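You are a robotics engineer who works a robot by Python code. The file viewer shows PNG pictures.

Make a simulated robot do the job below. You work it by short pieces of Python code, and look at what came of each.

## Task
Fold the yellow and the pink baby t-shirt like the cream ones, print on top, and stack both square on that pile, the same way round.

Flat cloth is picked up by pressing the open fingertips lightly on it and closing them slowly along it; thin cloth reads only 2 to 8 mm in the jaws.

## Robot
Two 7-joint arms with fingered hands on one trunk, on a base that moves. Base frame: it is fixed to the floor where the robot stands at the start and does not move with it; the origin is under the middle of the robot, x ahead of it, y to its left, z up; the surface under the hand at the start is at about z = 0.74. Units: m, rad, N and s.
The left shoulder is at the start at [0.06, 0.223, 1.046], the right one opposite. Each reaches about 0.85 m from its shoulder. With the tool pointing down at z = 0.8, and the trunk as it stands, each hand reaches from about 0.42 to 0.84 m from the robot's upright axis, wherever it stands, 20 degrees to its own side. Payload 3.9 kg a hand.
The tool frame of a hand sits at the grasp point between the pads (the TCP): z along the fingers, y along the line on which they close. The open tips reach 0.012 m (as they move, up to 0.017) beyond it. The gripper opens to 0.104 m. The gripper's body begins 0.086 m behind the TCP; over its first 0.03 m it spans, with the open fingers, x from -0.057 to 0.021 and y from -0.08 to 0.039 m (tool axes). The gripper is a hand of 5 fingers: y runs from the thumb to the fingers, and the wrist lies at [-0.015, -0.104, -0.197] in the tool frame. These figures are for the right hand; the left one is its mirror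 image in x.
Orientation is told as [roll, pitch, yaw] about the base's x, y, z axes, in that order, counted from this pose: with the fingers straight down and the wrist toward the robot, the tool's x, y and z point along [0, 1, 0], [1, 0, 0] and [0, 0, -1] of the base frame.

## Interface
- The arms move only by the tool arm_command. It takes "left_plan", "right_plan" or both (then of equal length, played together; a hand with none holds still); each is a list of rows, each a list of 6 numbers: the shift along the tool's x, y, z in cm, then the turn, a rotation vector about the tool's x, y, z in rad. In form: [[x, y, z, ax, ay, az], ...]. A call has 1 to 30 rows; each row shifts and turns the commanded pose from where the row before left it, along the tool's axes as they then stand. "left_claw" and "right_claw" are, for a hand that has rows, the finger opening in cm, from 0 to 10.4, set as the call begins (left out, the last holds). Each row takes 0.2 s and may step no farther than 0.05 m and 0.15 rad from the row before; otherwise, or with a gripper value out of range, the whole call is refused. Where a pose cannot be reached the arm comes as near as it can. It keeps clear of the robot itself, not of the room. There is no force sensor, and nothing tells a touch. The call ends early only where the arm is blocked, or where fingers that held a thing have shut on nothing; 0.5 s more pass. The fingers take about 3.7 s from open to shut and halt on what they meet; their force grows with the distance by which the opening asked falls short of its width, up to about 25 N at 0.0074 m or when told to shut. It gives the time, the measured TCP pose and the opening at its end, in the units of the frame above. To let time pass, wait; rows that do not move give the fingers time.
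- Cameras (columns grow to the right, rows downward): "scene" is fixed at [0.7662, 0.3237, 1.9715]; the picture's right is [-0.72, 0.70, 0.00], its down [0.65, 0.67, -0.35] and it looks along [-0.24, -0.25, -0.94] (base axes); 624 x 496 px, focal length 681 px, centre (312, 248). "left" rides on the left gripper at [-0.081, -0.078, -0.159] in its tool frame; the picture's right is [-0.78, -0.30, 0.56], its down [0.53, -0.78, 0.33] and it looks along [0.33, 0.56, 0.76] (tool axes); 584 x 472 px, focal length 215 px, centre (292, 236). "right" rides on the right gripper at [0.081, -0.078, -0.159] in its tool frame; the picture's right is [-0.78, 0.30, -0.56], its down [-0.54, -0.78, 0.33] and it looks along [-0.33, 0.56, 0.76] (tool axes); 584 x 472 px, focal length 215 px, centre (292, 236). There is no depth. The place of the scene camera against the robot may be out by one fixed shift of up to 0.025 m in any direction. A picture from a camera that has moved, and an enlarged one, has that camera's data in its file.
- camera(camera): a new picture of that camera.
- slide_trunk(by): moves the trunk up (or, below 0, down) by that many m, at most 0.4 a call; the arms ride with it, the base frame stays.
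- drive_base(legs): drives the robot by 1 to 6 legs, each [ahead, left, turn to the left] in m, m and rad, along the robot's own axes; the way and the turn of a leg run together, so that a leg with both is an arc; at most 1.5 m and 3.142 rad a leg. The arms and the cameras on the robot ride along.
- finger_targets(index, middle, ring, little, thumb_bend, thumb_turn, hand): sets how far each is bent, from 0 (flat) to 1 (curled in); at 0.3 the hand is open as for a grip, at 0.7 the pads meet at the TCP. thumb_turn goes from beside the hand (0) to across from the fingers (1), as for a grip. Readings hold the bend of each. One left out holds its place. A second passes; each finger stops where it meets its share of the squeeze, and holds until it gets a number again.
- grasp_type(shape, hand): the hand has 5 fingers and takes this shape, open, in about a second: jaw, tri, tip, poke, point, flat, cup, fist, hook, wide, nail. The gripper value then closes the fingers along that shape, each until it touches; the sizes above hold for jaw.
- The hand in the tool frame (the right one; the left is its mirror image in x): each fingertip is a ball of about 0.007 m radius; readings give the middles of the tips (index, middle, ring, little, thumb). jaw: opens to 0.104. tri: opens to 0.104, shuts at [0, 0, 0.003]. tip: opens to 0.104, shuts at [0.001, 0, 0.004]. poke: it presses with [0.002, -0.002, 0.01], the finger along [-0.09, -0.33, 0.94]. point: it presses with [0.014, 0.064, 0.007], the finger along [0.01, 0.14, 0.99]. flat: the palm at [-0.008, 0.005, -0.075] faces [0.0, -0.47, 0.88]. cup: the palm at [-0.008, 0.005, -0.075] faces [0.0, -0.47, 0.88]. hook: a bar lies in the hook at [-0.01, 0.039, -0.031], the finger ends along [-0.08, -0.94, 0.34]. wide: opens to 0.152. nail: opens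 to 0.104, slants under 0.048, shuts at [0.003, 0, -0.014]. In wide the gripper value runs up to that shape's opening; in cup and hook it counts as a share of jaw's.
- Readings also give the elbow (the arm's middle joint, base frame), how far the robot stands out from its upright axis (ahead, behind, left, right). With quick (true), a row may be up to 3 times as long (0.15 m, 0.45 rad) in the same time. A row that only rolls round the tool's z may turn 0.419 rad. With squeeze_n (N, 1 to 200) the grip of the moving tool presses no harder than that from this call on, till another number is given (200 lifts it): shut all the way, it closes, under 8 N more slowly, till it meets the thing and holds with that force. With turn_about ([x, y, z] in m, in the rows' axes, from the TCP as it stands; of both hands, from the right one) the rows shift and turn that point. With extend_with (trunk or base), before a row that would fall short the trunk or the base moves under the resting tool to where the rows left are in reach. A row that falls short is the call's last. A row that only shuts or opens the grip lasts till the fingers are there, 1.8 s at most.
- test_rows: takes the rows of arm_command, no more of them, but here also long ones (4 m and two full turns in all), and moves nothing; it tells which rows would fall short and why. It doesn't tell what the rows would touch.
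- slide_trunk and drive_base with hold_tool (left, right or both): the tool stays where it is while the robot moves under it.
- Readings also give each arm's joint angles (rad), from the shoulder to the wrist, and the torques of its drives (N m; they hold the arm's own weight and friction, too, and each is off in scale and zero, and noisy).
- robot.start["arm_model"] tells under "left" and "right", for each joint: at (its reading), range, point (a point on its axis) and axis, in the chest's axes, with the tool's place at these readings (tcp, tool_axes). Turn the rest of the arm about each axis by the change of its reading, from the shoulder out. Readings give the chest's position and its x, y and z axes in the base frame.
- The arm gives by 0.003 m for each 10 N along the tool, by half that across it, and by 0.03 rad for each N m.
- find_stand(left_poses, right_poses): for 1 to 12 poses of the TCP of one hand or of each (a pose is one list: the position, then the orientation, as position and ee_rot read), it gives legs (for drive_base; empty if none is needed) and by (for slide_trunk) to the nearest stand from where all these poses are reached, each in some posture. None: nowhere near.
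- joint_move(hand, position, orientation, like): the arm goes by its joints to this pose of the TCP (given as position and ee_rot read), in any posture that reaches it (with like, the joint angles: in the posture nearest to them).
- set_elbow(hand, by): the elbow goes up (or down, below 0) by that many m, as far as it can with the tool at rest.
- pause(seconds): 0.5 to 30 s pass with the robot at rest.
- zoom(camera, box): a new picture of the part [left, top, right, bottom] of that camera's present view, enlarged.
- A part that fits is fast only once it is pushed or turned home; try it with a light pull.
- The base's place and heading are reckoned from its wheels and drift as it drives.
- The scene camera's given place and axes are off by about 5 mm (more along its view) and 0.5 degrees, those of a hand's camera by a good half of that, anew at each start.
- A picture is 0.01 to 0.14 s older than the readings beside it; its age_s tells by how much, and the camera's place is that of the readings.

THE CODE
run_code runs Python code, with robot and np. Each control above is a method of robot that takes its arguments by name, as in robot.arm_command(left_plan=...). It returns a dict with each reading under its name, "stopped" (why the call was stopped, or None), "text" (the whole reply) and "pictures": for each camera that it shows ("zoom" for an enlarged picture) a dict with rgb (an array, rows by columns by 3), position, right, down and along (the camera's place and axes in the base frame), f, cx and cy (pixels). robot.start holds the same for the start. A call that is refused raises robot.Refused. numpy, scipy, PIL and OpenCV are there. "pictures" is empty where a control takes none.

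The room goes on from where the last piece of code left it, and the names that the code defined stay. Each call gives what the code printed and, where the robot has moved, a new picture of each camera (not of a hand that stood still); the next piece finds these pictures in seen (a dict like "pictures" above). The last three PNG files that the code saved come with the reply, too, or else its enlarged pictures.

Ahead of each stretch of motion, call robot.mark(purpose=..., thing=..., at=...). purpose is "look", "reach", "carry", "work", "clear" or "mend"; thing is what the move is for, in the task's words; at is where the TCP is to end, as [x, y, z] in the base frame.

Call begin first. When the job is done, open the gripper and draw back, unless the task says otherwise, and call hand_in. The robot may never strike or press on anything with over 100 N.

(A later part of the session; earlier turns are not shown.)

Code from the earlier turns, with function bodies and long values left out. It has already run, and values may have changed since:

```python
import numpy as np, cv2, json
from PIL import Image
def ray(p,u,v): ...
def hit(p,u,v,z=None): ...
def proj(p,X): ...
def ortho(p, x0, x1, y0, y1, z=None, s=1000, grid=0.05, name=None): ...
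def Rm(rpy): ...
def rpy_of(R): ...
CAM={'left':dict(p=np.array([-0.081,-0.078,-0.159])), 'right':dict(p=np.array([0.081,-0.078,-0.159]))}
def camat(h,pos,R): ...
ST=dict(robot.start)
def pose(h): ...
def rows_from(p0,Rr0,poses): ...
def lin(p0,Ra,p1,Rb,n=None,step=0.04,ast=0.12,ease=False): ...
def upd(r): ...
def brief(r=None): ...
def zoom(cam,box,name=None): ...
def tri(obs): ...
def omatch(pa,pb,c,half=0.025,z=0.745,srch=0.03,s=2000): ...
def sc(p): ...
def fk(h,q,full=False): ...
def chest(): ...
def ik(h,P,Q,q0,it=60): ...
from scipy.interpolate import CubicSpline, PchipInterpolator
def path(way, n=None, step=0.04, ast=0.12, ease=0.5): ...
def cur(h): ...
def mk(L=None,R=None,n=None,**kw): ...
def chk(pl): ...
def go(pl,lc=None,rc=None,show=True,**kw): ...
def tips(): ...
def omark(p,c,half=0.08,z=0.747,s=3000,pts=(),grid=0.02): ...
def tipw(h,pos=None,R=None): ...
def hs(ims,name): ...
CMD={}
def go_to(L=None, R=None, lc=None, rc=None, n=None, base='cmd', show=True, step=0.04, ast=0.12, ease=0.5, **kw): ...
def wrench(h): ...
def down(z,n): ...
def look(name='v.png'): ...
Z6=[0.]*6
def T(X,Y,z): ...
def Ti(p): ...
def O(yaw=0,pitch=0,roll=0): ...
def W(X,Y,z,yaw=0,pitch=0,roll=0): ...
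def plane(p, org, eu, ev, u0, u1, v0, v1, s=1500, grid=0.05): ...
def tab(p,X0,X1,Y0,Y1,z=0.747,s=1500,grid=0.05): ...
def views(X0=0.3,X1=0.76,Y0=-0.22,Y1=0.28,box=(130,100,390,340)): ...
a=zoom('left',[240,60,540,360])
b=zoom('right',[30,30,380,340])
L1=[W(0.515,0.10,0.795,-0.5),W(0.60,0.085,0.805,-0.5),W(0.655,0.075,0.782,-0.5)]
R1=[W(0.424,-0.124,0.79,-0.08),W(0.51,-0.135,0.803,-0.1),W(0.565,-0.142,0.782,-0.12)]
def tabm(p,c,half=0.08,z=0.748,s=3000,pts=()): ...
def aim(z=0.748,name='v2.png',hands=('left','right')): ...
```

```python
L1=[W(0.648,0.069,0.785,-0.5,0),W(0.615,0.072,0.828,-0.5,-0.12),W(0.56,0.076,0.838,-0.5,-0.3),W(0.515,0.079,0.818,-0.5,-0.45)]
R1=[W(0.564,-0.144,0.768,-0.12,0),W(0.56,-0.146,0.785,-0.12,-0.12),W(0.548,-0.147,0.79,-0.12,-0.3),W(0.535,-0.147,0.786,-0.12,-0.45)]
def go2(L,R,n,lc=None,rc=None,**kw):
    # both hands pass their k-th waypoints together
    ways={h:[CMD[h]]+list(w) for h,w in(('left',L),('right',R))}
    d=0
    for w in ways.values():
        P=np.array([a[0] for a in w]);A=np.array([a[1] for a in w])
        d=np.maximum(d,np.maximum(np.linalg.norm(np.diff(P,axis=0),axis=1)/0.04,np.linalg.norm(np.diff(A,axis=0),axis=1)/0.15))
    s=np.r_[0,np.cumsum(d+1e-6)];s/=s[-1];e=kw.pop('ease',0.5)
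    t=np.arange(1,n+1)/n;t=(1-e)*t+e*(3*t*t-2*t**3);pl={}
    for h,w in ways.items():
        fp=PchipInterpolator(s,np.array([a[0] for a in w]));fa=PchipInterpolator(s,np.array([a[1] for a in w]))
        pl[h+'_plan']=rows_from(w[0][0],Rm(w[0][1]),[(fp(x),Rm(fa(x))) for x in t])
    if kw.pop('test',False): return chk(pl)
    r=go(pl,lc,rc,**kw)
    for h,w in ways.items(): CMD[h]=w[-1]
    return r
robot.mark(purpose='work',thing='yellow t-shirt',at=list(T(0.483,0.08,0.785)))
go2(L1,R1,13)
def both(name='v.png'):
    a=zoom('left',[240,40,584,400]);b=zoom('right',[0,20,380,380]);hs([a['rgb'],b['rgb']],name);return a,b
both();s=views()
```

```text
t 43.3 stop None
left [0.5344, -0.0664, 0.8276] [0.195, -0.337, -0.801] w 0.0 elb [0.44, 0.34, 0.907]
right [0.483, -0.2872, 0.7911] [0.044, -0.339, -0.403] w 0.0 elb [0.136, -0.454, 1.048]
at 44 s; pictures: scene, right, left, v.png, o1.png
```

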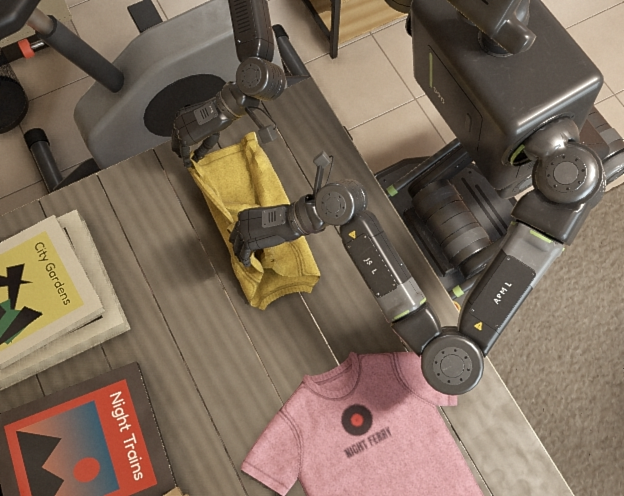

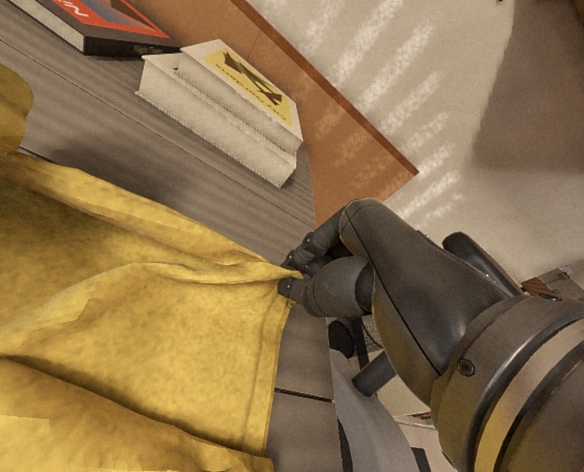

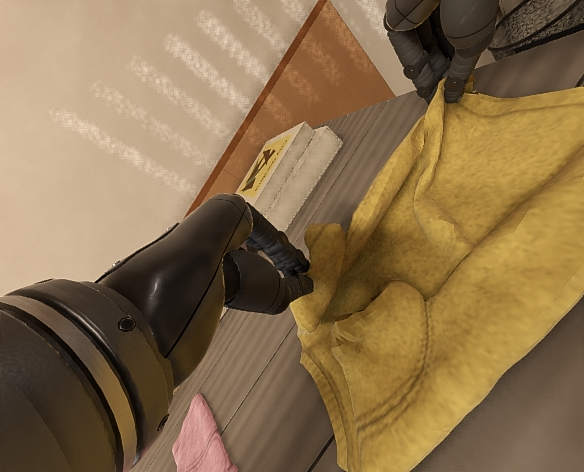

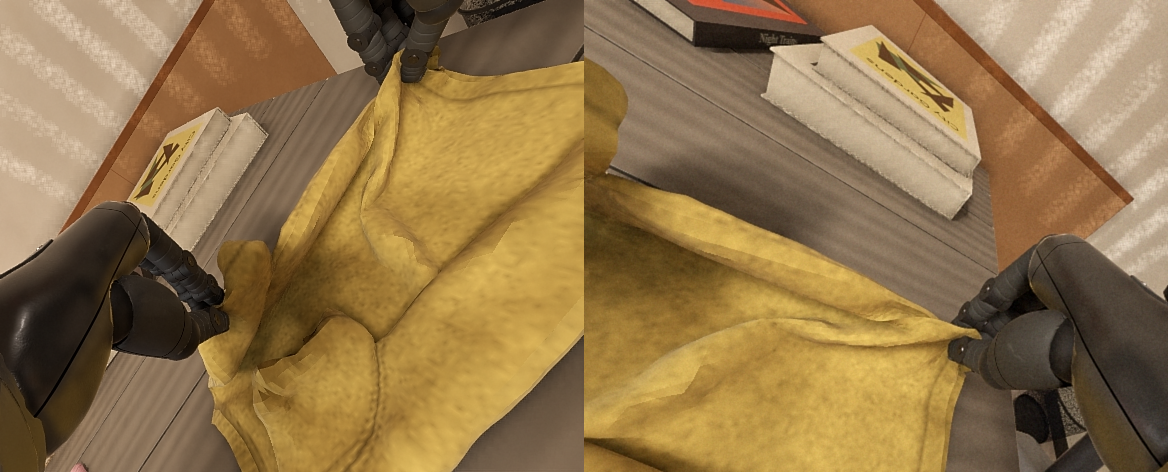

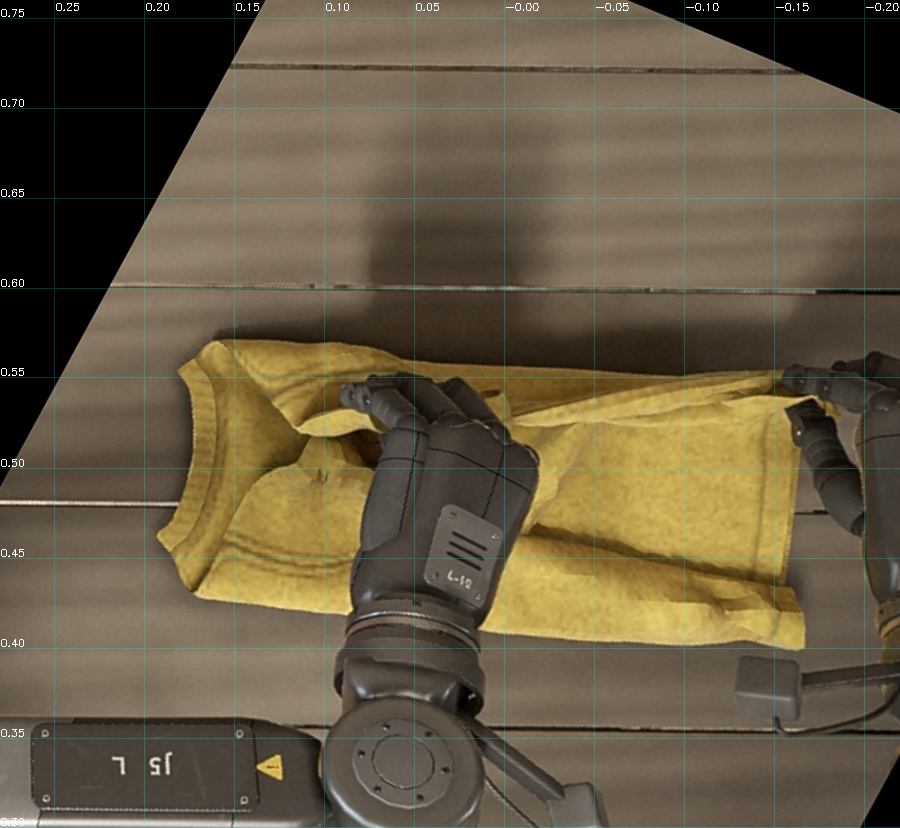

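```python
print(ST['text'])
r=robot.camera(camera='scene');print(r['text']);print(CMD, Ti(CMD['left'][0]),Ti(CMD['right'][0]))
```

```text
t: 43.3
left_position: [0.5344, -0.0664, 0.8276]
left_ee_rot: [0.195, -0.337, -0.801]
left_grip_width: 0.0
left_shape: jaw
left_bend: [0.68, 0.71, 0.72, 0.72, 0.7, 1.0]
left_fingertips: [[-0.0075, 0.0044, 0.0055], [0.007, 0.0019, 0.0036], [0.0279, -0.001, 0.0], [0.0421, 0.0019, -0.0109], [-0.001, -0.0094, 0.004]]
left_joint angles: [1.243, 0.471, -1.26, 2.107, 0.293, -1.393, 0.911]
left_joint torques: [15.49, 1.38, 7.91, 2.75, -0.74, 0.59, -0.1]
left_elbow: [0.44, 0.34, 0.907]
right_position: [0.483, -0.2872, 0.7911]
right_ee_rot: [0.044, -0.339, -0.403]
right_grip_width: 0.0
right_shape: jaw
right_bend: [0.67, 0.71, 0.72, 0.72, 0.7, 1.0]
right_fingertips: [[0.0051, 0.0071, 0.0047], [-0.0137, 0.001, 0.0049], [-0.0279, -0.0006, -0.0002], [-0.0429, 0.0023, -0.0112], [-0.0004, -0.0075, 0.0031]]
right_joint angles: [1.801, 1.014, -2.005, 2.225, -2.857, 1.204, -1.377]
right_joint torques: [10.9, 0.9, 5.68, 0.43, -0.71, 0.07, -0.03]
right_elbow: [0.136, -0.454, 1.048]
right hand out of reach, approached as far as the arm can: row 11 (row 11: joint 5 at its end (1 is at the shoulder); short by 0.004 m and 0.052 rad)
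left joints allow a turn about the tool's z of: [4.014, -0.873]
right joints allow a turn about the tool's z of: [5.236, -1.047]
trunk travel left (down, up): [-0.17, 0.221]
robot x, y, heading: [0.0269, 0.0865, -0.277]
stands out: [0.57, 0.42, 0.41, 0.58]
chest position: [0.0596, 0.0648, 1.0535]
chest axes: [[0.9465, -0.2642, -0.1854], [0.2711, 0.9625, 0.0125], [0.1752, -0.0621, 0.9826]]
taken
{'left': (array([ 0.5172903 , -0.06226349,  0.818     ]), array([ 0.22757697, -0.39165451, -0.81733241])), 'right': (array([ 0.4758382 , -0.28532789,  0.786     ]), array([ 0.05776326, -0.44652908, -0.40511859]))} [0.515 0.079 0.818] [ 0.535 -0.147  0.786]
at 44 s; pictures: none, as the robot has not moved
```

```python
def sync():
    for h in('left','right'): CMD[h]=cur(h)
_go=go
def go(pl,lc=None,rc=None,show=True,**kw):
    r=_go(pl,lc,rc,show,**kw)
    for l in r['text'].split('\n'):
        if 'reach' in l or 'short' in l or 'block' in l or 'nothing' in l: print('!!',l)
    return r
sync()
L1=[W(0.505,0.08,0.808,-0.5,-0.45),W(0.493,0.08,0.784,-0.5,-0.5)]
R1=[W(0.533,-0.147,0.783,-0.12,-0.3),W(0.528,-0.147,0.772,-0.12,-0.28)]
go2(L1,R1,5,test=True)
go2(L1,R1,5)
both();s=views()
```

```text
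left_plan 5 max step 1.41 0.028
right_plan 5 max step 0.6 0.017
every row is in reach
left fingertips at the last pose, as now bent (base frame): [[0.497, -0.064, 0.78], [0.505, -0.052, 0.784], [0.514, -0.034, 0.791], [0.52, -0.025, 0.806], [0.492, -0.05, 0.777]]
right fingertips at the last pose, as now bent (base frame): [[0.479, -0.282, 0.769], [0.467, -0.296, 0.767], [0.459, -0.309, 0.771], [0.452, -0.323, 0.783], [0.464, -0.281, 0.766]]
t 45.6 stop None
left [0.4967, -0.0554, 0.7842] [0.257, -0.433, -0.832] w 0.0 elb [0.418, 0.355, 0.87]
right [0.4691, -0.2836, 0.7721] [0.033, -0.283, -0.393] w 0.0 elb [0.137, -0.454, 1.048]
at 46 s; pictures: scene, right, left, v.png, o1.png
```

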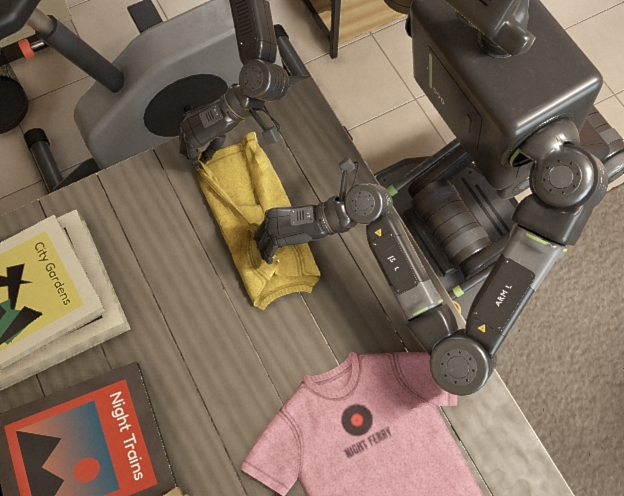

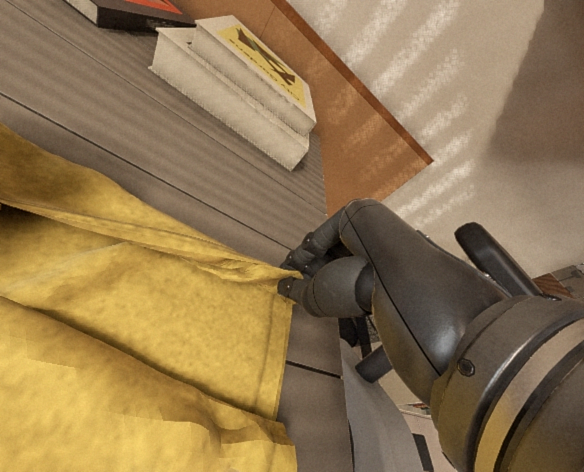

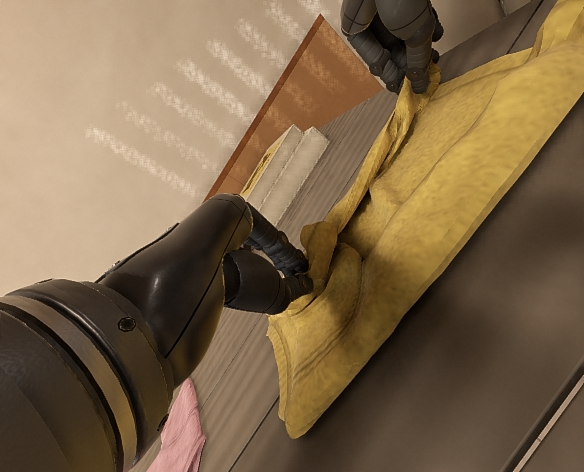

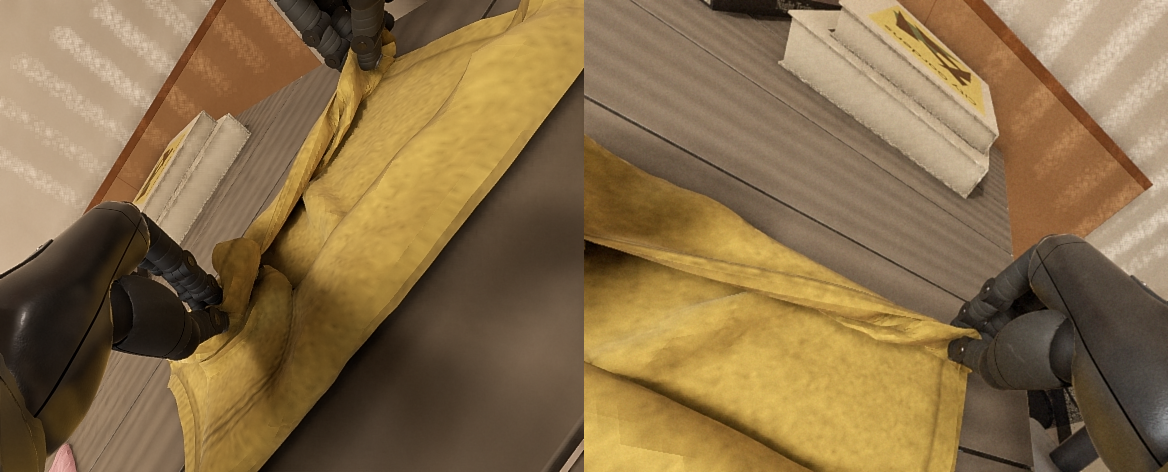

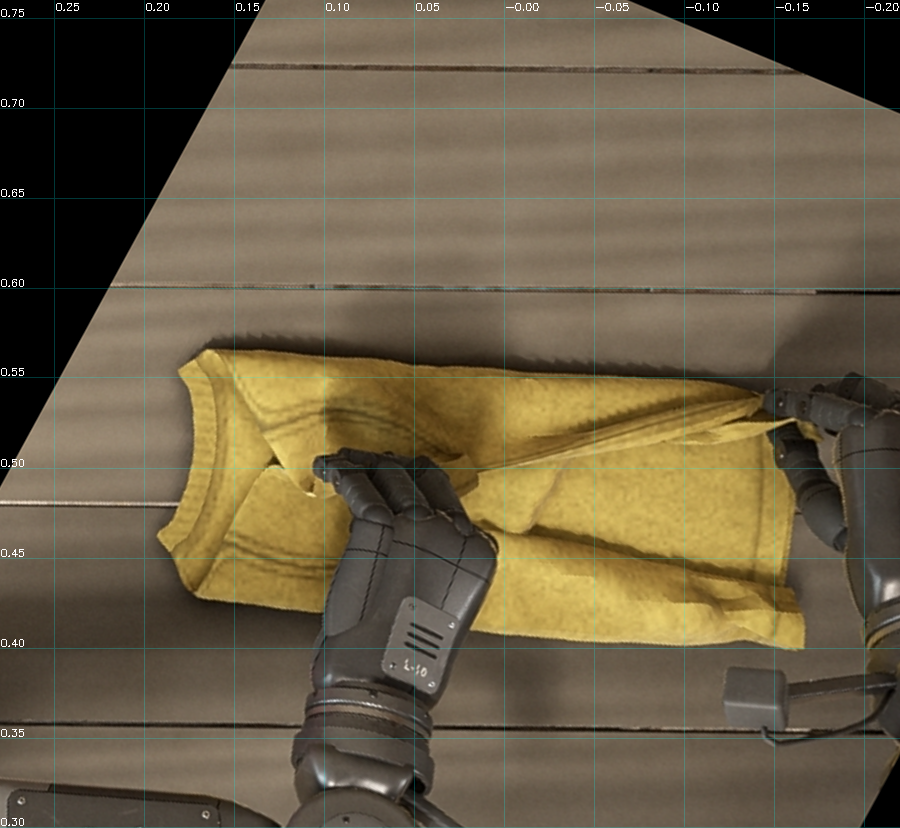

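```python
go2([W(0.51,0.079,0.777,-0.5,-0.45)],[W(0.525,-0.147,0.767,-0.12,-0.28)],3)
s=views();im1=tab(s,0.36,0.62,-0.2,0.22,s=2000)
robot.mark(purpose='clear',thing='yellow t-shirt',at=list(T(0.495,0.079,0.78)))
go2([W(0.497,0.079,0.779,-0.5,-0.3)],[W(0.513,-0.147,0.768,-0.12,-0.15)],6,lc=3.0,rc=3.0)
both();s=views();im2=tab(s,0.36,0.62,-0.2,0.22,s=2000);Image.fromarray(np.vstack([im1,im2])).save('o1.png');look('v2.png');
```

```text
t 46.7 stop None
left [0.5134, -0.0608, 0.7776] [0.23, -0.398, -0.822] w 0.0 elb [0.421, 0.353, 0.874]
right [0.4664, -0.2829, 0.7668] [0.033, -0.285, -0.391] w 0.0 elb [0.136, -0.454, 1.044]
t 48.3 stop None
left [0.5011, -0.0575, 0.7796] [0.143, -0.264, -0.794] w 0.0315 elb [0.429, 0.349, 0.886]
right [0.455, -0.2795, 0.7681] [0.012, -0.155, -0.387] w 0.0315 elb [0.138, -0.453, 1.058]
at 48 s; pictures: scene, right, left, v.png, o1.png, v2.png
```

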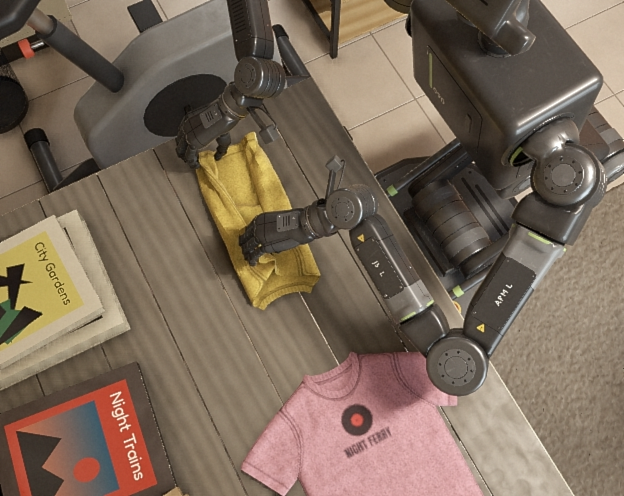

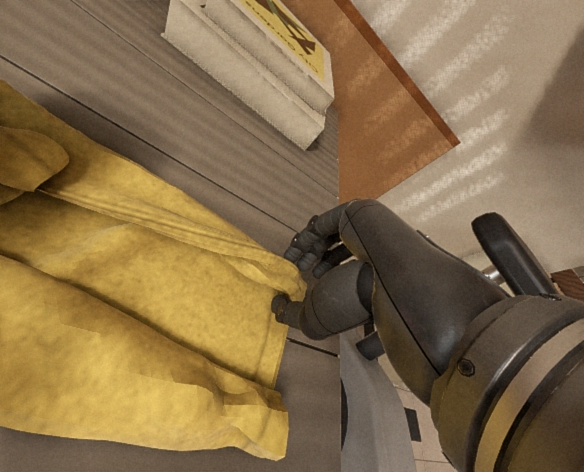

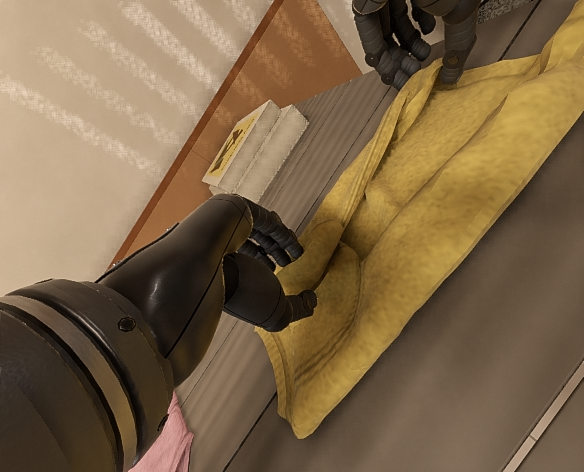

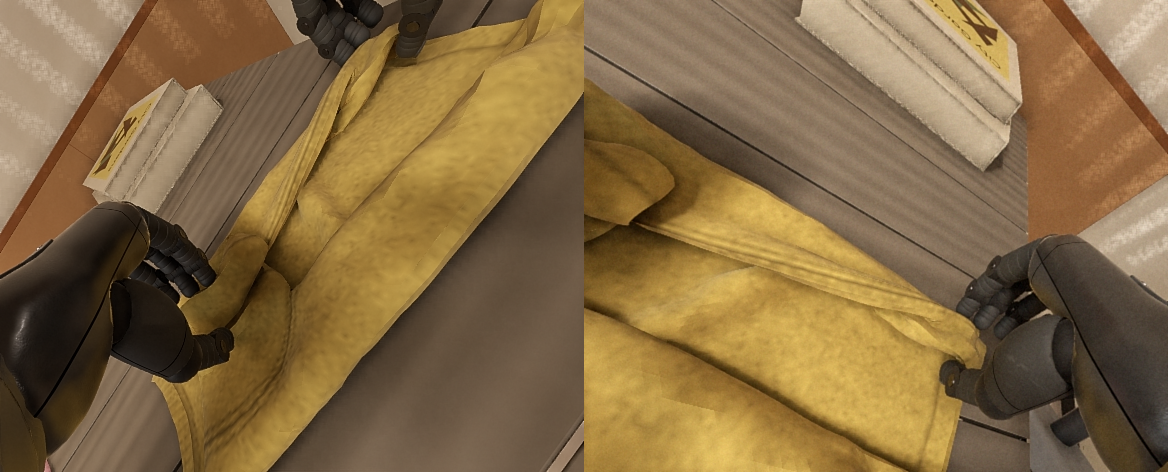

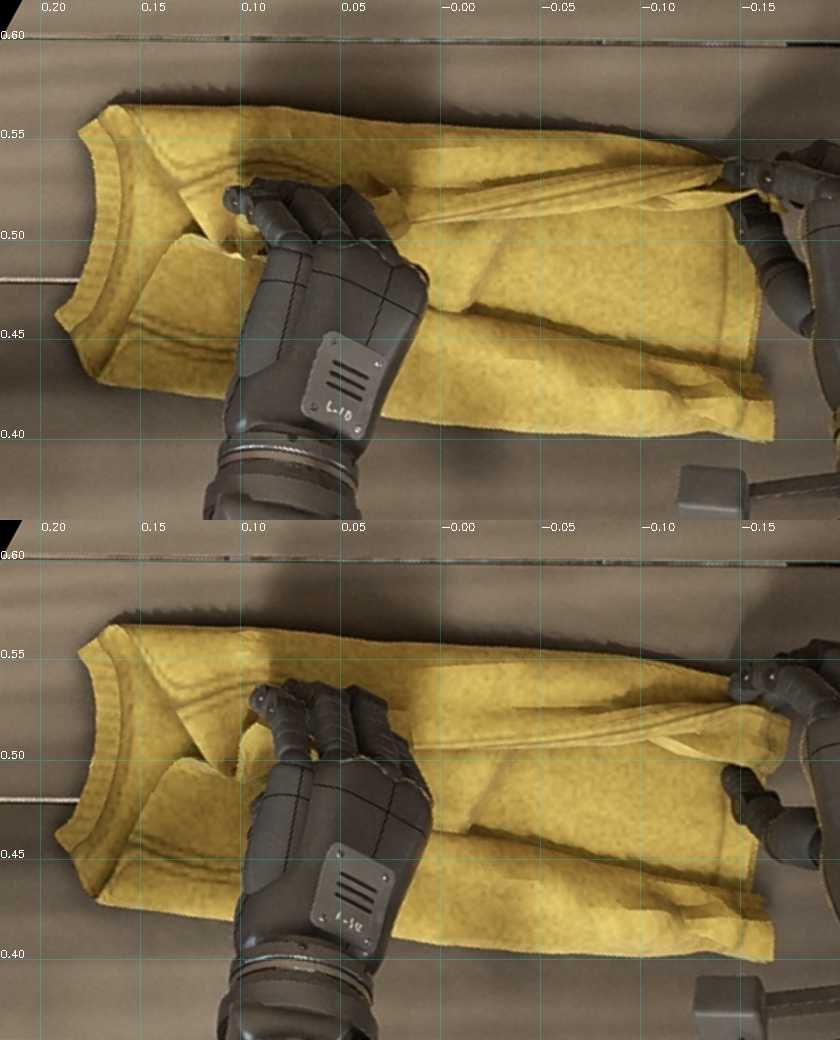

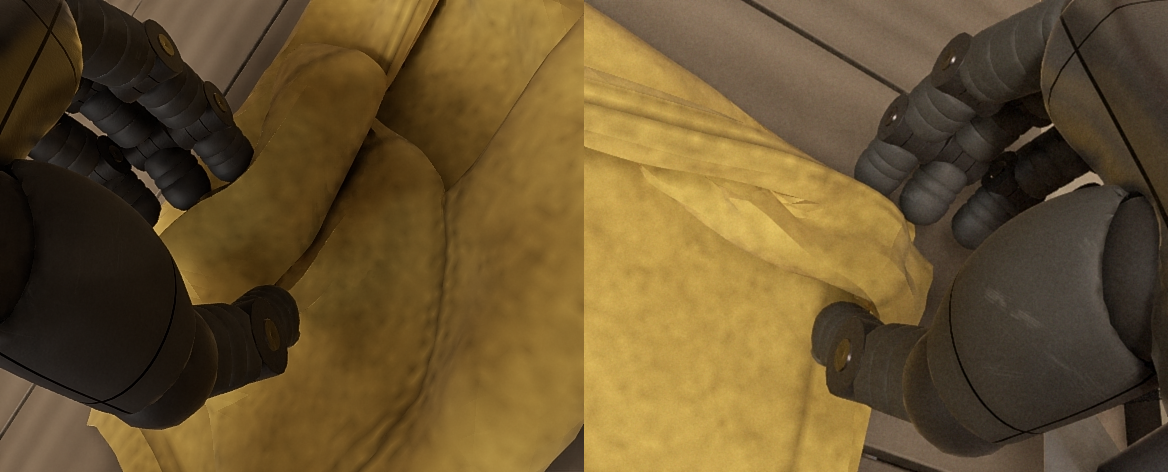

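```python
robot.mark(purpose='work',thing='yellow t-shirt',at=list(T(0.44,0.085,0.80)))
go2([W(0.47,0.08,0.782,-0.5,-0.05),W(0.445,0.083,0.783,-0.5,0.05),W(0.435,0.10,0.81,-0.6,0)],
    [W(0.513,-0.147,0.78,-0.1,-0.1),W(0.515,-0.145,0.795,-0.05,-0.05),W(0.52,-0.135,0.82,0.05,0)],9)
both();s=views();print(ST['right_joint angles'],ST['left_joint angles'])
```

```text
t 50.6 stop None
left [0.4465, -0.0201, 0.8101] [-0.002, 0.0, -0.874] w 0.0315 elb [0.437, 0.367, 0.912]
right [0.4651, -0.2696, 0.8202] [-0.003, -0.003, -0.218] w 0.0315 elb [0.137, -0.45, 1.094]
[2.042, 0.991, -2.0, 2.14, -2.187, 1.08, -1.852] [1.237, 0.555, -1.171, 2.248, 0.768, -1.503, 0.881]
at 51 s; pictures: scene, right, left, v.png, o1.png
```

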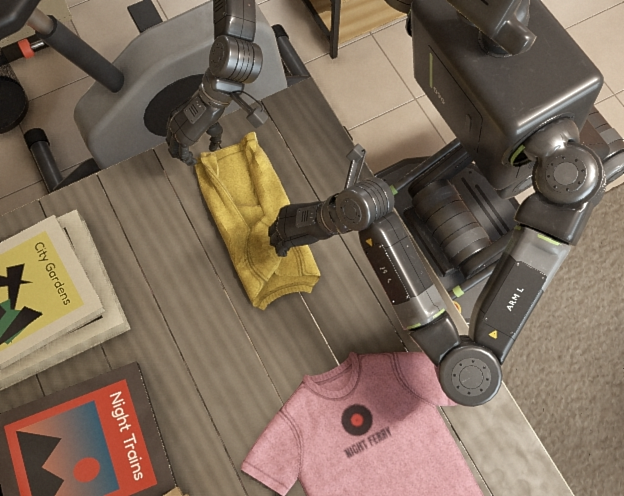

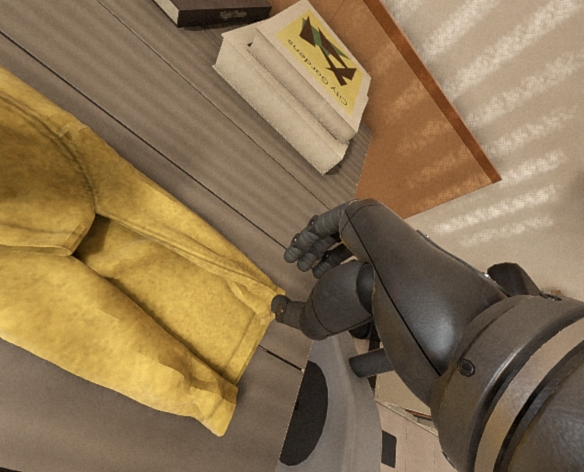

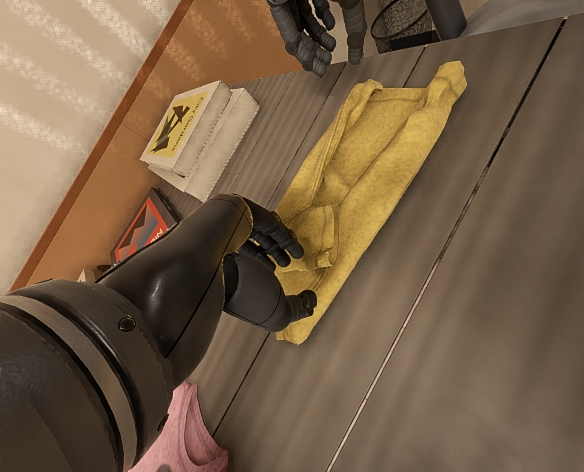

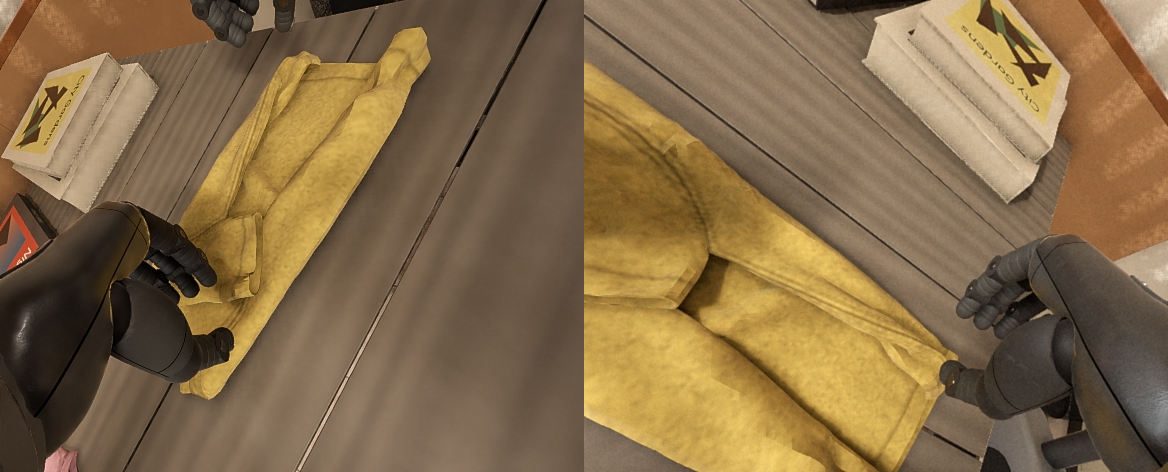

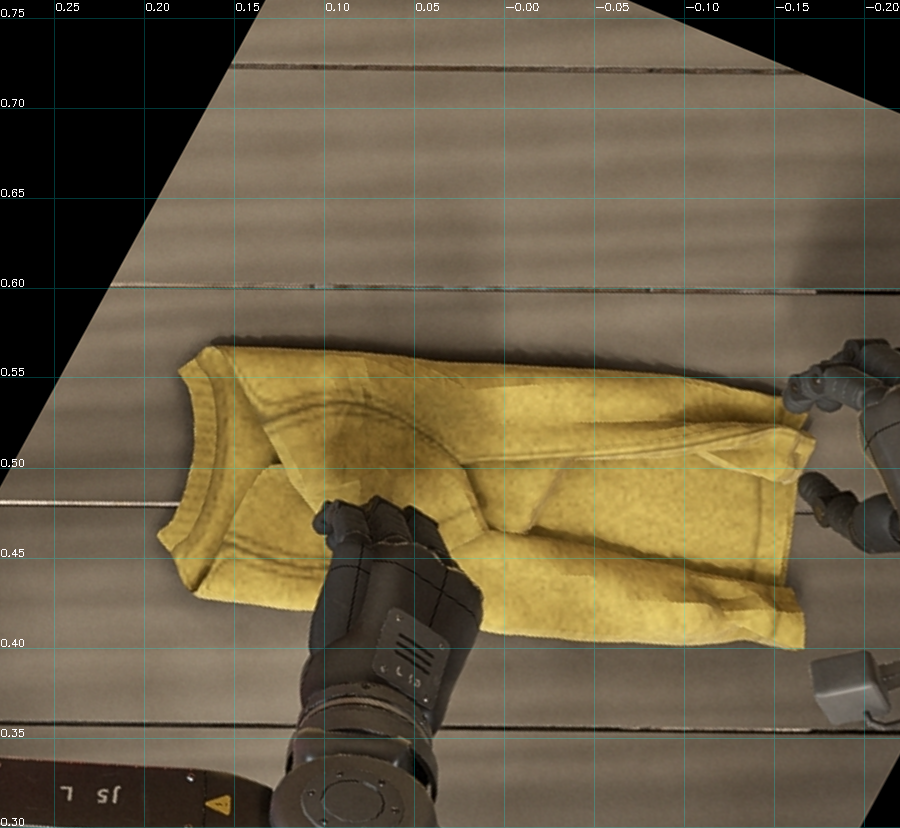

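```python
sync()
YL,YR=-1.645,1.495
La=[W(0.44,0.125,0.815,-1.1),W(0.445,0.148,0.79,YL)]
Ra=[W(0.555,0.02,0.83,0.8),W(0.548,0.142,0.79,YR)]
arc=[(0.145,0.755,0),(0.125,0.82,0.05),(0.065,0.87,0.15),(0.0,0.885,0.25),(-0.06,0.86,0.35),(-0.105,0.815,0.4),(-0.118,0.79,0.4)]
def halfway(c0,yaw,arc,y0=0.145): return [W(c0[0]+0.078*(y-y0),c0[1]+(y-y0),z,yaw,0,ro) for y,z,ro in arc]
Lb=halfway((0.445,0.148),YL,arc);Rb=halfway((0.548,0.142),YR,arc)
go2(La+Lb,Ra+Rb,30,test=True)
def simik(h,ways,n=4):
    cp,cR=chest();q=np.array(ST[h+'_joint angles']);prev=cur(h)
    for w in ways:
        for P,Q in path([prev,w],n=n,ease=0): q,e,mg=ik(h,cR.T@(P-cp),cR.T@Q,q,it=12)
        el=cp+cR@fk(h,q,True)[2][3];print(h,Ti(w[0]).round(3),'e %.4f mg %.2f'%(e,mg),q.round(2),Ti(el).round(2));prev=w
simik('left',La+Lb);simik('right',Ra+Rb)
```

```text
left_plan 30 max step 3.68 0.122
right_plan 30 max step 3.68 0.154
left hand would fall short: row 23, 24, 25, 26, 27, 28, 29, 30 (row 23: the arm would meet the other arm; short by 0.022 m and 0.035 rad; the last pose is in reach with the trunk moved by -0.15 m; with extend_with the robot looks for a place from which the rows are in reach)
right hand would fall short: row 11, 12, 13, 14, 15, 16, 17, 18, 19, 20, 21, 22, 23, 24, 25, 26, 27, 28, 29, 30 (row 11: joint 7 at its end (1 is at the shoulder); short by 0.02 m and 0.105 rad; another posture of the arm reaches the last pose; with extend_with the robot looks for a place from which the rows are in reach)
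left fingertips at the last pose, as now bent (base frame): [[0.366, -0.241, 0.779], [0.382, -0.246, 0.778], [0.396, -0.254, 0.78], [0.409, -0.266, 0.791], [0.385, -0.204, 0.797]]
right fingertips at the last pose, as now bent (base frame): [[0.477, -0.236, 0.794], [0.493, -0.242, 0.794], [0.509, -0.249, 0.796], [0.522, -0.256, 0.809], [0.468, -0.278, 0.778]]
left [0.44  0.125 0.815] e 0.0000 mg 0.38 [ 1.27  0.71 -1.13  2.14  1.18 -1.2   0.22] [0.31 0.5  0.94]
left [0.445 0.148 0.79 ] e 0.0000 mg 0.61 [ 1.27  0.72 -1.15  1.91  1.61 -1.21 -0.6 ] [0.31 0.51 0.94]
left [0.445 0.148 0.755] e 0.0000 mg 0.63 [ 1.21  0.72 -1.18  1.88  1.57 -1.16 -0.64] [0.3  0.5  0.92]
left [0.443 0.128 0.82 ] e 0.0000 mg 0.60 [ 1.36  0.65 -1.15  1.91  1.6  -1.28 -0.48] [0.33 0.48 0.95]
left [0.439 0.068 0.87 ] e 0.0000 mg 0.60 [ 1.53  0.42 -1.19  1.83  1.59 -1.41 -0.28] [0.38 0.42 0.99]
left [0.434 0.003 0.885] e 0.0000 mg 0.53 [ 1.63  0.18 -1.25  1.66  1.56 -1.48 -0.18] [0.4  0.34 1.02]
left [ 0.429 -0.057  0.86 ] e 0.0000 mg 0.35 [ 1.66 -0.05 -1.34  1.45  1.51 -1.49 -0.16] [0.4  0.27 1.02]
left [ 0.426 -0.102  0.815] e 0.0000 mg 0.19 [ 1.66 -0.21 -1.48  1.25  1.52 -1.4  -0.19] [0.39 0.21 1.02]
left [ 0.424 -0.115  0.79 ] e 0.0000 mg 0.15 [ 1.65 -0.25 -1.55  1.19  1.54 -1.33 -0.2 ] [0.39 0.2  1.02]
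right [0.555 0.02  0.83 ] e 0.0000 mg 0.35 [ 2.01  0.62 -1.95  1.8  -1.72  0.71 -2.66] [ 0.35 -0.32  1.1 ]
right [0.548 0.142 0.79 ] e 0.2077 mg 0.02 [ 1.53  0.26 -1.39  1.33 -1.51  1.07 -2.98] [ 0.39 -0.21  0.97]
right [0.548 0.142 0.755] e 0.2194 mg 0.02 [ 1.45  0.25 -1.36  1.29 -1.57  1.05 -2.98] [ 0.39 -0.2   0.95]
right [0.546 0.122 0.82 ] e 0.2089 mg 0.02 [ 1.47  0.32 -1.22  1.4  -1.56  1.17 -2.98] [ 0.38 -0.23  0.96]
right [0.542 0.062 0.87 ] e 0.2238 mg 0.02 [ 1.36  0.44 -0.93  1.51 -1.54  1.34 -2.98] [ 0.36 -0.27  0.94]
right [ 0.537 -0.003  0.885] e 0.2551 mg 0.02 [ 1.19  0.49 -0.61  1.55 -1.54  1.51 -2.98] [ 0.33 -0.29  0.9 ]
right [ 0.532 -0.063  0.86 ] e 0.3069 mg 0.02 [ 1.02  0.49 -0.33  1.51 -1.55  1.64 -2.98] [ 0.31 -0.29  0.86]
right [ 0.529 -0.108  0.815] e 0.3644 mg 0.02 [ 0.91  0.49 -0.19  1.4  -1.55  1.69 -2.98] [ 0.28 -0.29  0.84]
right [ 0.527 -0.121  0.79 ] e 0.3904 mg 0.02 [ 0.89  0.5  -0.19  1.34 -1.56  1.69 -2.98] [ 0.28 -0.3   0.83]
at 51 s; pictures: scene
```

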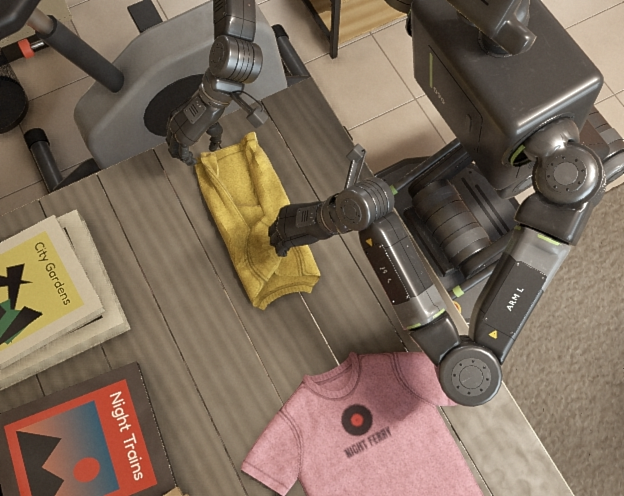

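```python
arc=[(0.145,0.755,0),(0.145,0.82,0.03),(0.125,0.875,0.12),(0.075,0.885,0.22),(0.015,0.86,0.32),(-0.03,0.815,0.38),(-0.045,0.79,0.38)]
Lb=halfway((0.445,0.148),YL,arc);Rb=halfway((0.548,0.142),YR,arc)
cp,cR=chest()
q0=np.array(ST['right_joint angles']);qf=q0+np.array([0,0,0,0,np.pi,-2*q0[5],np.pi])
print(fk('right',q0)[0],fk('right',qf)[0],qf)
def solve(h,w,q):
    cp,cR=chest();return ik(h,cR.T@(w[0]-cp),cR.T@Rm(w[1]),q,it=80)
wt=W(0.56,0.03,0.85,1.3)
qt,e,mg=solve('right',wt,[1.6,0.5,-1.3,1.6,1.5,-1.1,0]);print(qt.round(2),e,mg)
for t in np.linspace(0,1,9):
    P,Q,pts,_=fk('right',q0+(qt-q0)*t,True);print(Ti(cp+cR@P).round(2),'wrist',Ti(cp+cR@pts[5]).round(2),'cam',Ti(cp+cR@(P+Q@CAM['right']['p'])).round(2))
def body(h,q):
    P,Q,pts,_=fk(h,q,True);s=1 if h=='right' else -1
    seg=[(pts[3],pts[5],0.05),(pts[5],pts[6],0.05),(pts[6],P+Q@[-0.017*s,-0.01,-0.09],0.04),(P+Q@[-0.02*s,0.02,-0.08],P+Q@[-0.02*s,0.02,-0.02],0.03),(P+Q@CAM[h]['p'],pts[6],0.022),(pts[1],pts[3],0.06)]
    return [(a+(b-a)*t,r) for a,b,r in seg for t in np.linspace(0,1,6)]
def gap(ql,qr):
    A=body('left',ql);B=body('right',qr)
    return min(np.linalg.norm(a-b)-ra-rb for a,ra in A for b,rb in B)
def sim2(L,R,ql=None,qr=None):
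    ql=ST['left_joint angles'] if ql is None else ql; qr=ST['right_joint angles'] if qr is None else qr
    for l,r in zip(L,R):
        ql,el,ml=solve('left',l,ql);qr,er,mr=solve('right',r,qr)
        print(Ti(l[0]).round(3),'e %.3f %.3f mg %.2f %.2f gap %.3f'%(el,er,ml,mr,gap(ql,qr)),ql.round(2),qr.round(2))
sim2(La+Lb,[wt]+Ra[1:]+Rb,qr=qt)
print([round(gap(ST['left_joint angles'],q0+(qt-q0)*t),3) for t in np.linspace(0,1,9)])
```

```text
[ 0.51322553 -0.21438631 -0.13517169] [ 0.51326566 -0.21440481 -0.135285  ] [ 2.042       0.991      -2.          2.14        0.95459265 -1.08
  1.28959265]
[ 1.57  0.57 -1.28  1.57  1.63 -1.15 -0.37] 1.0465183185181692e-16 0.8531628912758689
[ 0.52 -0.13  0.82] wrist [ 0.41 -0.15  1.02] cam [ 0.44 -0.06  0.98]
[ 0.48 -0.02  0.84] wrist [ 0.43 -0.14  1.02] cam [ 0.47 -0.04  1.04]
[0.48 0.06 0.92] wrist [ 0.45 -0.13  1.03] cam [ 0.52 -0.06  1.07]
[0.54 0.09 1.02] wrist [ 0.47 -0.12  1.04] cam [ 0.57 -0.09  1.07]
[0.62 0.07 1.07] wrist [ 0.49 -0.11  1.04] cam [ 0.59 -0.12  1.03]
[0.69 0.03 1.05] wrist [ 0.5  -0.1   1.05] cam [ 0.58 -0.12  0.97]
[ 0.71 -0.01  0.97] wrist [ 0.52 -0.09  1.05] cam [ 0.53 -0.09  0.94]
[ 0.66 -0.    0.88] wrist [ 0.53 -0.08  1.05] cam [ 0.49 -0.05  0.96]
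[0.56 0.03 0.85] wrist [ 0.55 -0.07  1.05] cam [ 0.46 -0.02  1.01]
[0.44  0.125 0.815] e 0.000 0.000 mg 0.38 0.85 gap 0.078 [ 1.28  0.72 -1.15  2.14  1.19 -1.19  0.22] [ 1.57  0.57 -1.28  1.57  1.63 -1.15 -0.37]
[0.445 0.148 0.79 ] e 0.000 0.000 mg 0.61 0.68 gap 0.025 [ 1.29  0.73 -1.17  1.91  1.62 -1.19 -0.6 ] [ 1.5   0.28 -1.36  1.37  1.59 -1.09 -0.51]
[0.445 0.148 0.755] e 0.000 0.000 mg 0.63 0.67 gap 0.025 [ 1.23  0.72 -1.2   1.88  1.58 -1.14 -0.64] [ 1.44  0.27 -1.38  1.34  1.56 -1.04 -0.55]
[0.445 0.148 0.82 ] e 0.000 0.000 mg 0.59 0.69 gap 0.025 [ 1.35  0.71 -1.15  1.92  1.65 -1.26 -0.54] [ 1.53  0.29 -1.32  1.39  1.62 -1.11 -0.5 ]
[0.443 0.128 0.875] e 0.000 0.000 mg 0.60 0.78 gap 0.025 [ 1.51  0.6  -1.15  1.89  1.68 -1.4  -0.39] [ 1.56  0.38 -1.24  1.46  1.71 -1.14 -0.5 ]
[0.44  0.078 0.885] e 0.000 0.000 mg 0.54 0.88 gap 0.025 [ 1.6   0.41 -1.22  1.81  1.63 -1.47 -0.26] [ 1.5   0.54 -1.15  1.55  1.81 -1.13 -0.6 ]
[0.435 0.018 0.86 ] e 0.000 0.000 mg 0.53 0.91 gap 0.025 [ 1.63  0.19 -1.32  1.66  1.55 -1.48 -0.18] [ 1.36  0.7  -1.07  1.6   1.93 -1.1  -0.8 ]
[ 0.431 -0.027  0.815] e 0.000 0.000 mg 0.43 0.83 gap 0.025 [ 1.59  0.03 -1.41  1.52  1.47 -1.45 -0.17] [ 1.21  0.8  -1.01  1.56  2.03 -1.09 -1.01]
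[ 0.43  -0.042  0.79 ] e 0.000 0.000 mg 0.39 0.82 gap 0.025 [ 1.56 -0.01 -1.44  1.47  1.44 -1.41 -0.18] [ 1.16  0.82 -1.01  1.53  2.05 -1.09 -1.09]
[np.float64(0.132), np.float64(0.102), np.float64(0.016), np.float64(0.056), np.float64(0.109), np.float64(0.15), np.float64(0.158), np.float64(0.118), np.float64(0.078)]
at 51 s; pictures: none, as the robot has not moved
```

```python
wl=W(0.44,0.16,0.80,YL)
ql,_,_=solve('left',wl,ST['left_joint angles'])
print([round(gap(ql,q0+(qt-q0)*t),3) for t in np.linspace(0,1,17)])
robot.mark(purpose='reach',thing='yellow t-shirt',at=list(wl[0]))
go_to(L=[W(0.435,0.135,0.812,-1.1),wl]);
s=views()
```

```text
[np.float64(0.169), np.float64(0.173), np.float64(0.135), np.float64(0.086), np.float64(0.049), np.float64(0.046), np.float64(0.074), np.float64(0.104), np.float64(0.133), np.float64(0.154), np.float64(0.171), np.float64(0.182), np.float64(0.183), np.float64(0.17), np.float64(0.153), np.float64(0.134), np.float64(0.098)]
t 53.1 stop None
left [0.4674, 0.0363, 0.8003] [-0.002, -0.002, -1.918] w 0.0315 elb [0.423, 0.429, 0.938]
right [0.4651, -0.2696, 0.8199] [-0.003, -0.003, -0.218] w 0.0315 elb [0.137, -0.45, 1.094]
at 53 s; pictures: scene, left, o1.png
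```

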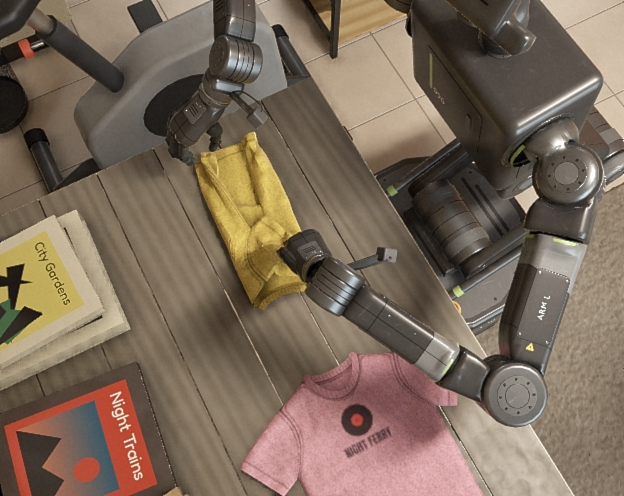

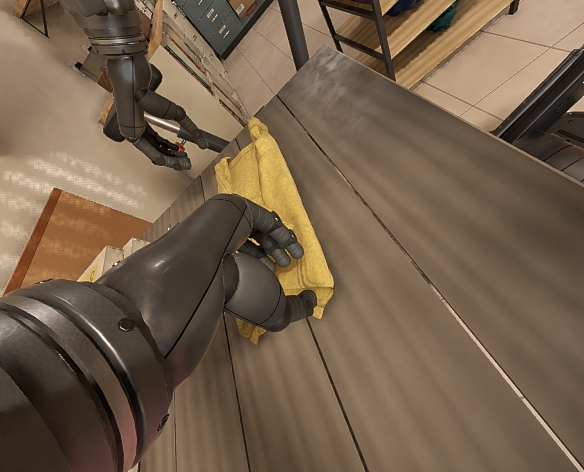

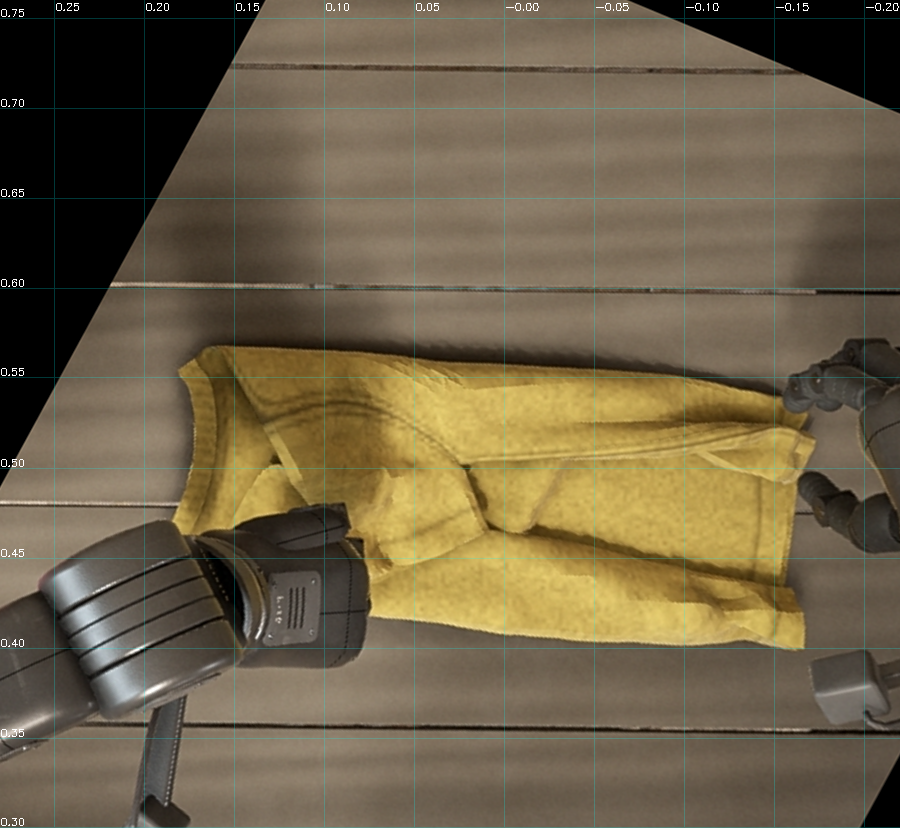

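```python
robot.mark(purpose='reach',thing='yellow t-shirt',at=list(T(0.548,0.142,0.79)))
try:
    r=upd(robot.joint_move(hand='right',position=[float(x) for x in wt[0]],orientation=[float(x) for x in wt[1]],like=[float(x) for x in qt]));print(r['text'])
except robot.Refused as e: print('refused',e)
```

```text
t: 58.5
left_position: [0.4672, 0.036, 0.8001]
left_ee_rot: [-0.003, -0.002, -1.916]
left_grip_width: 0.0315
left_shape: jaw
left_bend: [0.59, 0.58, 0.58, 0.58, 0.58, 1.0]
left_fingertips: [[-0.0054, 0.0218, 0.0044], [0.0111, 0.0219, 0.0035], [0.0265, 0.0227, 0.0014], [0.0425, 0.0254, -0.0121], [-0.0003, -0.0234, 0.0027]]
left_joint angles: [1.264, 0.759, -1.112, 1.946, 1.634, -1.234, -0.592]
left_joint torques: [14.07, 3.15, 7.72, 1.93, 0.64, 0.85, -0.1]
left_elbow: [0.423, 0.428, 0.938]
right_position: [0.5483, -0.1215, 0.8504]
right_ee_rot: [-0.002, -0.002, 1.024]
right_grip_width: 0.0314
right_shape: jaw
right_bend: [0.59, 0.59, 0.58, 0.58, 0.58, 1.0]
right_fingertips: [[0.0063, 0.0219, 0.0039], [-0.0107, 0.0222, 0.0037], [-0.028, 0.022, 0.0008], [-0.0435, 0.0247, -0.0115], [-0.0002, -0.0226, 0.0031]]
right_joint angles: [1.532, 0.569, -1.229, 1.58, 1.592, -1.185, -0.363]
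right_joint torques: [16.62, 0.76, 6.32, 1.24, 0.36, 0.61, 0.04]
right_elbow: [0.254, -0.375, 0.992]
trunk travel left (down, up): [-0.17, 0.221]
robot x, y, heading: [0.0269, 0.0865, -0.277]
stands out: [0.62, 0.42, 0.5, 0.47]
chest position: [0.0606, 0.0658, 1.0534]
chest axes: [[0.9463, -0.2643, -0.1863], [0.271, 0.9625, 0.0112], [0.1764, -0.0611, 0.9824]]
at 59 s; pictures: scene, right
```

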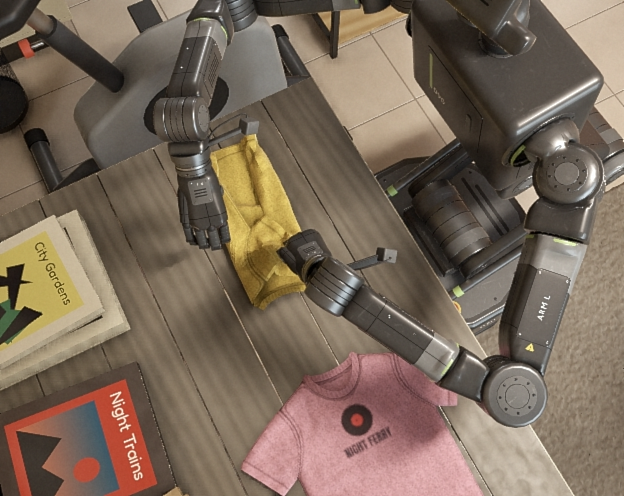

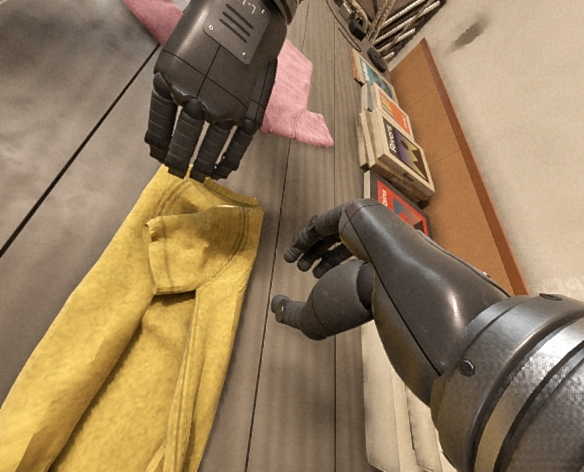

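```python
sync()
L1=[W(0.443,0.150,0.785,YL)];R1=[W(0.553,0.11,0.815,1.45),W(0.549,0.142,0.785,YR)]
go_to(L=L1,R=R1,test=True)
go_to(L=L1,R=R1,lc=3.6,rc=3.6,step=0.03)
aim(z=0.752);look();
```

```text
left_plan 5 max step 0.46 0.001
right_plan 5 max step 3.21 0.055
every row is in reach
left fingertips at the last pose, as now bent (base frame): [[0.454, 0.007, 0.781], [0.47, 0.001, 0.781], [0.485, -0.005, 0.784], [0.499, -0.013, 0.797], [0.475, 0.047, 0.782]]
right fingertips at the last pose, as now bent (base frame): [[0.567, 0.012, 0.78], [0.583, 0.006, 0.78], [0.599, 0.001, 0.783], [0.614, -0.002, 0.796], [0.558, -0.032, 0.781]]
t 60.2 stop None
left [0.467, 0.0259, 0.7848] [0.005, 0.003, -1.916] w 0.0365 elb [0.425, 0.42, 0.93]
right [0.5654, -0.0101, 0.7843] [0.005, 0.002, 1.225] w 0.0367 elb [0.306, -0.296, 0.96]
at 60 s; pictures: scene, right, left, v2.png, v.png
```

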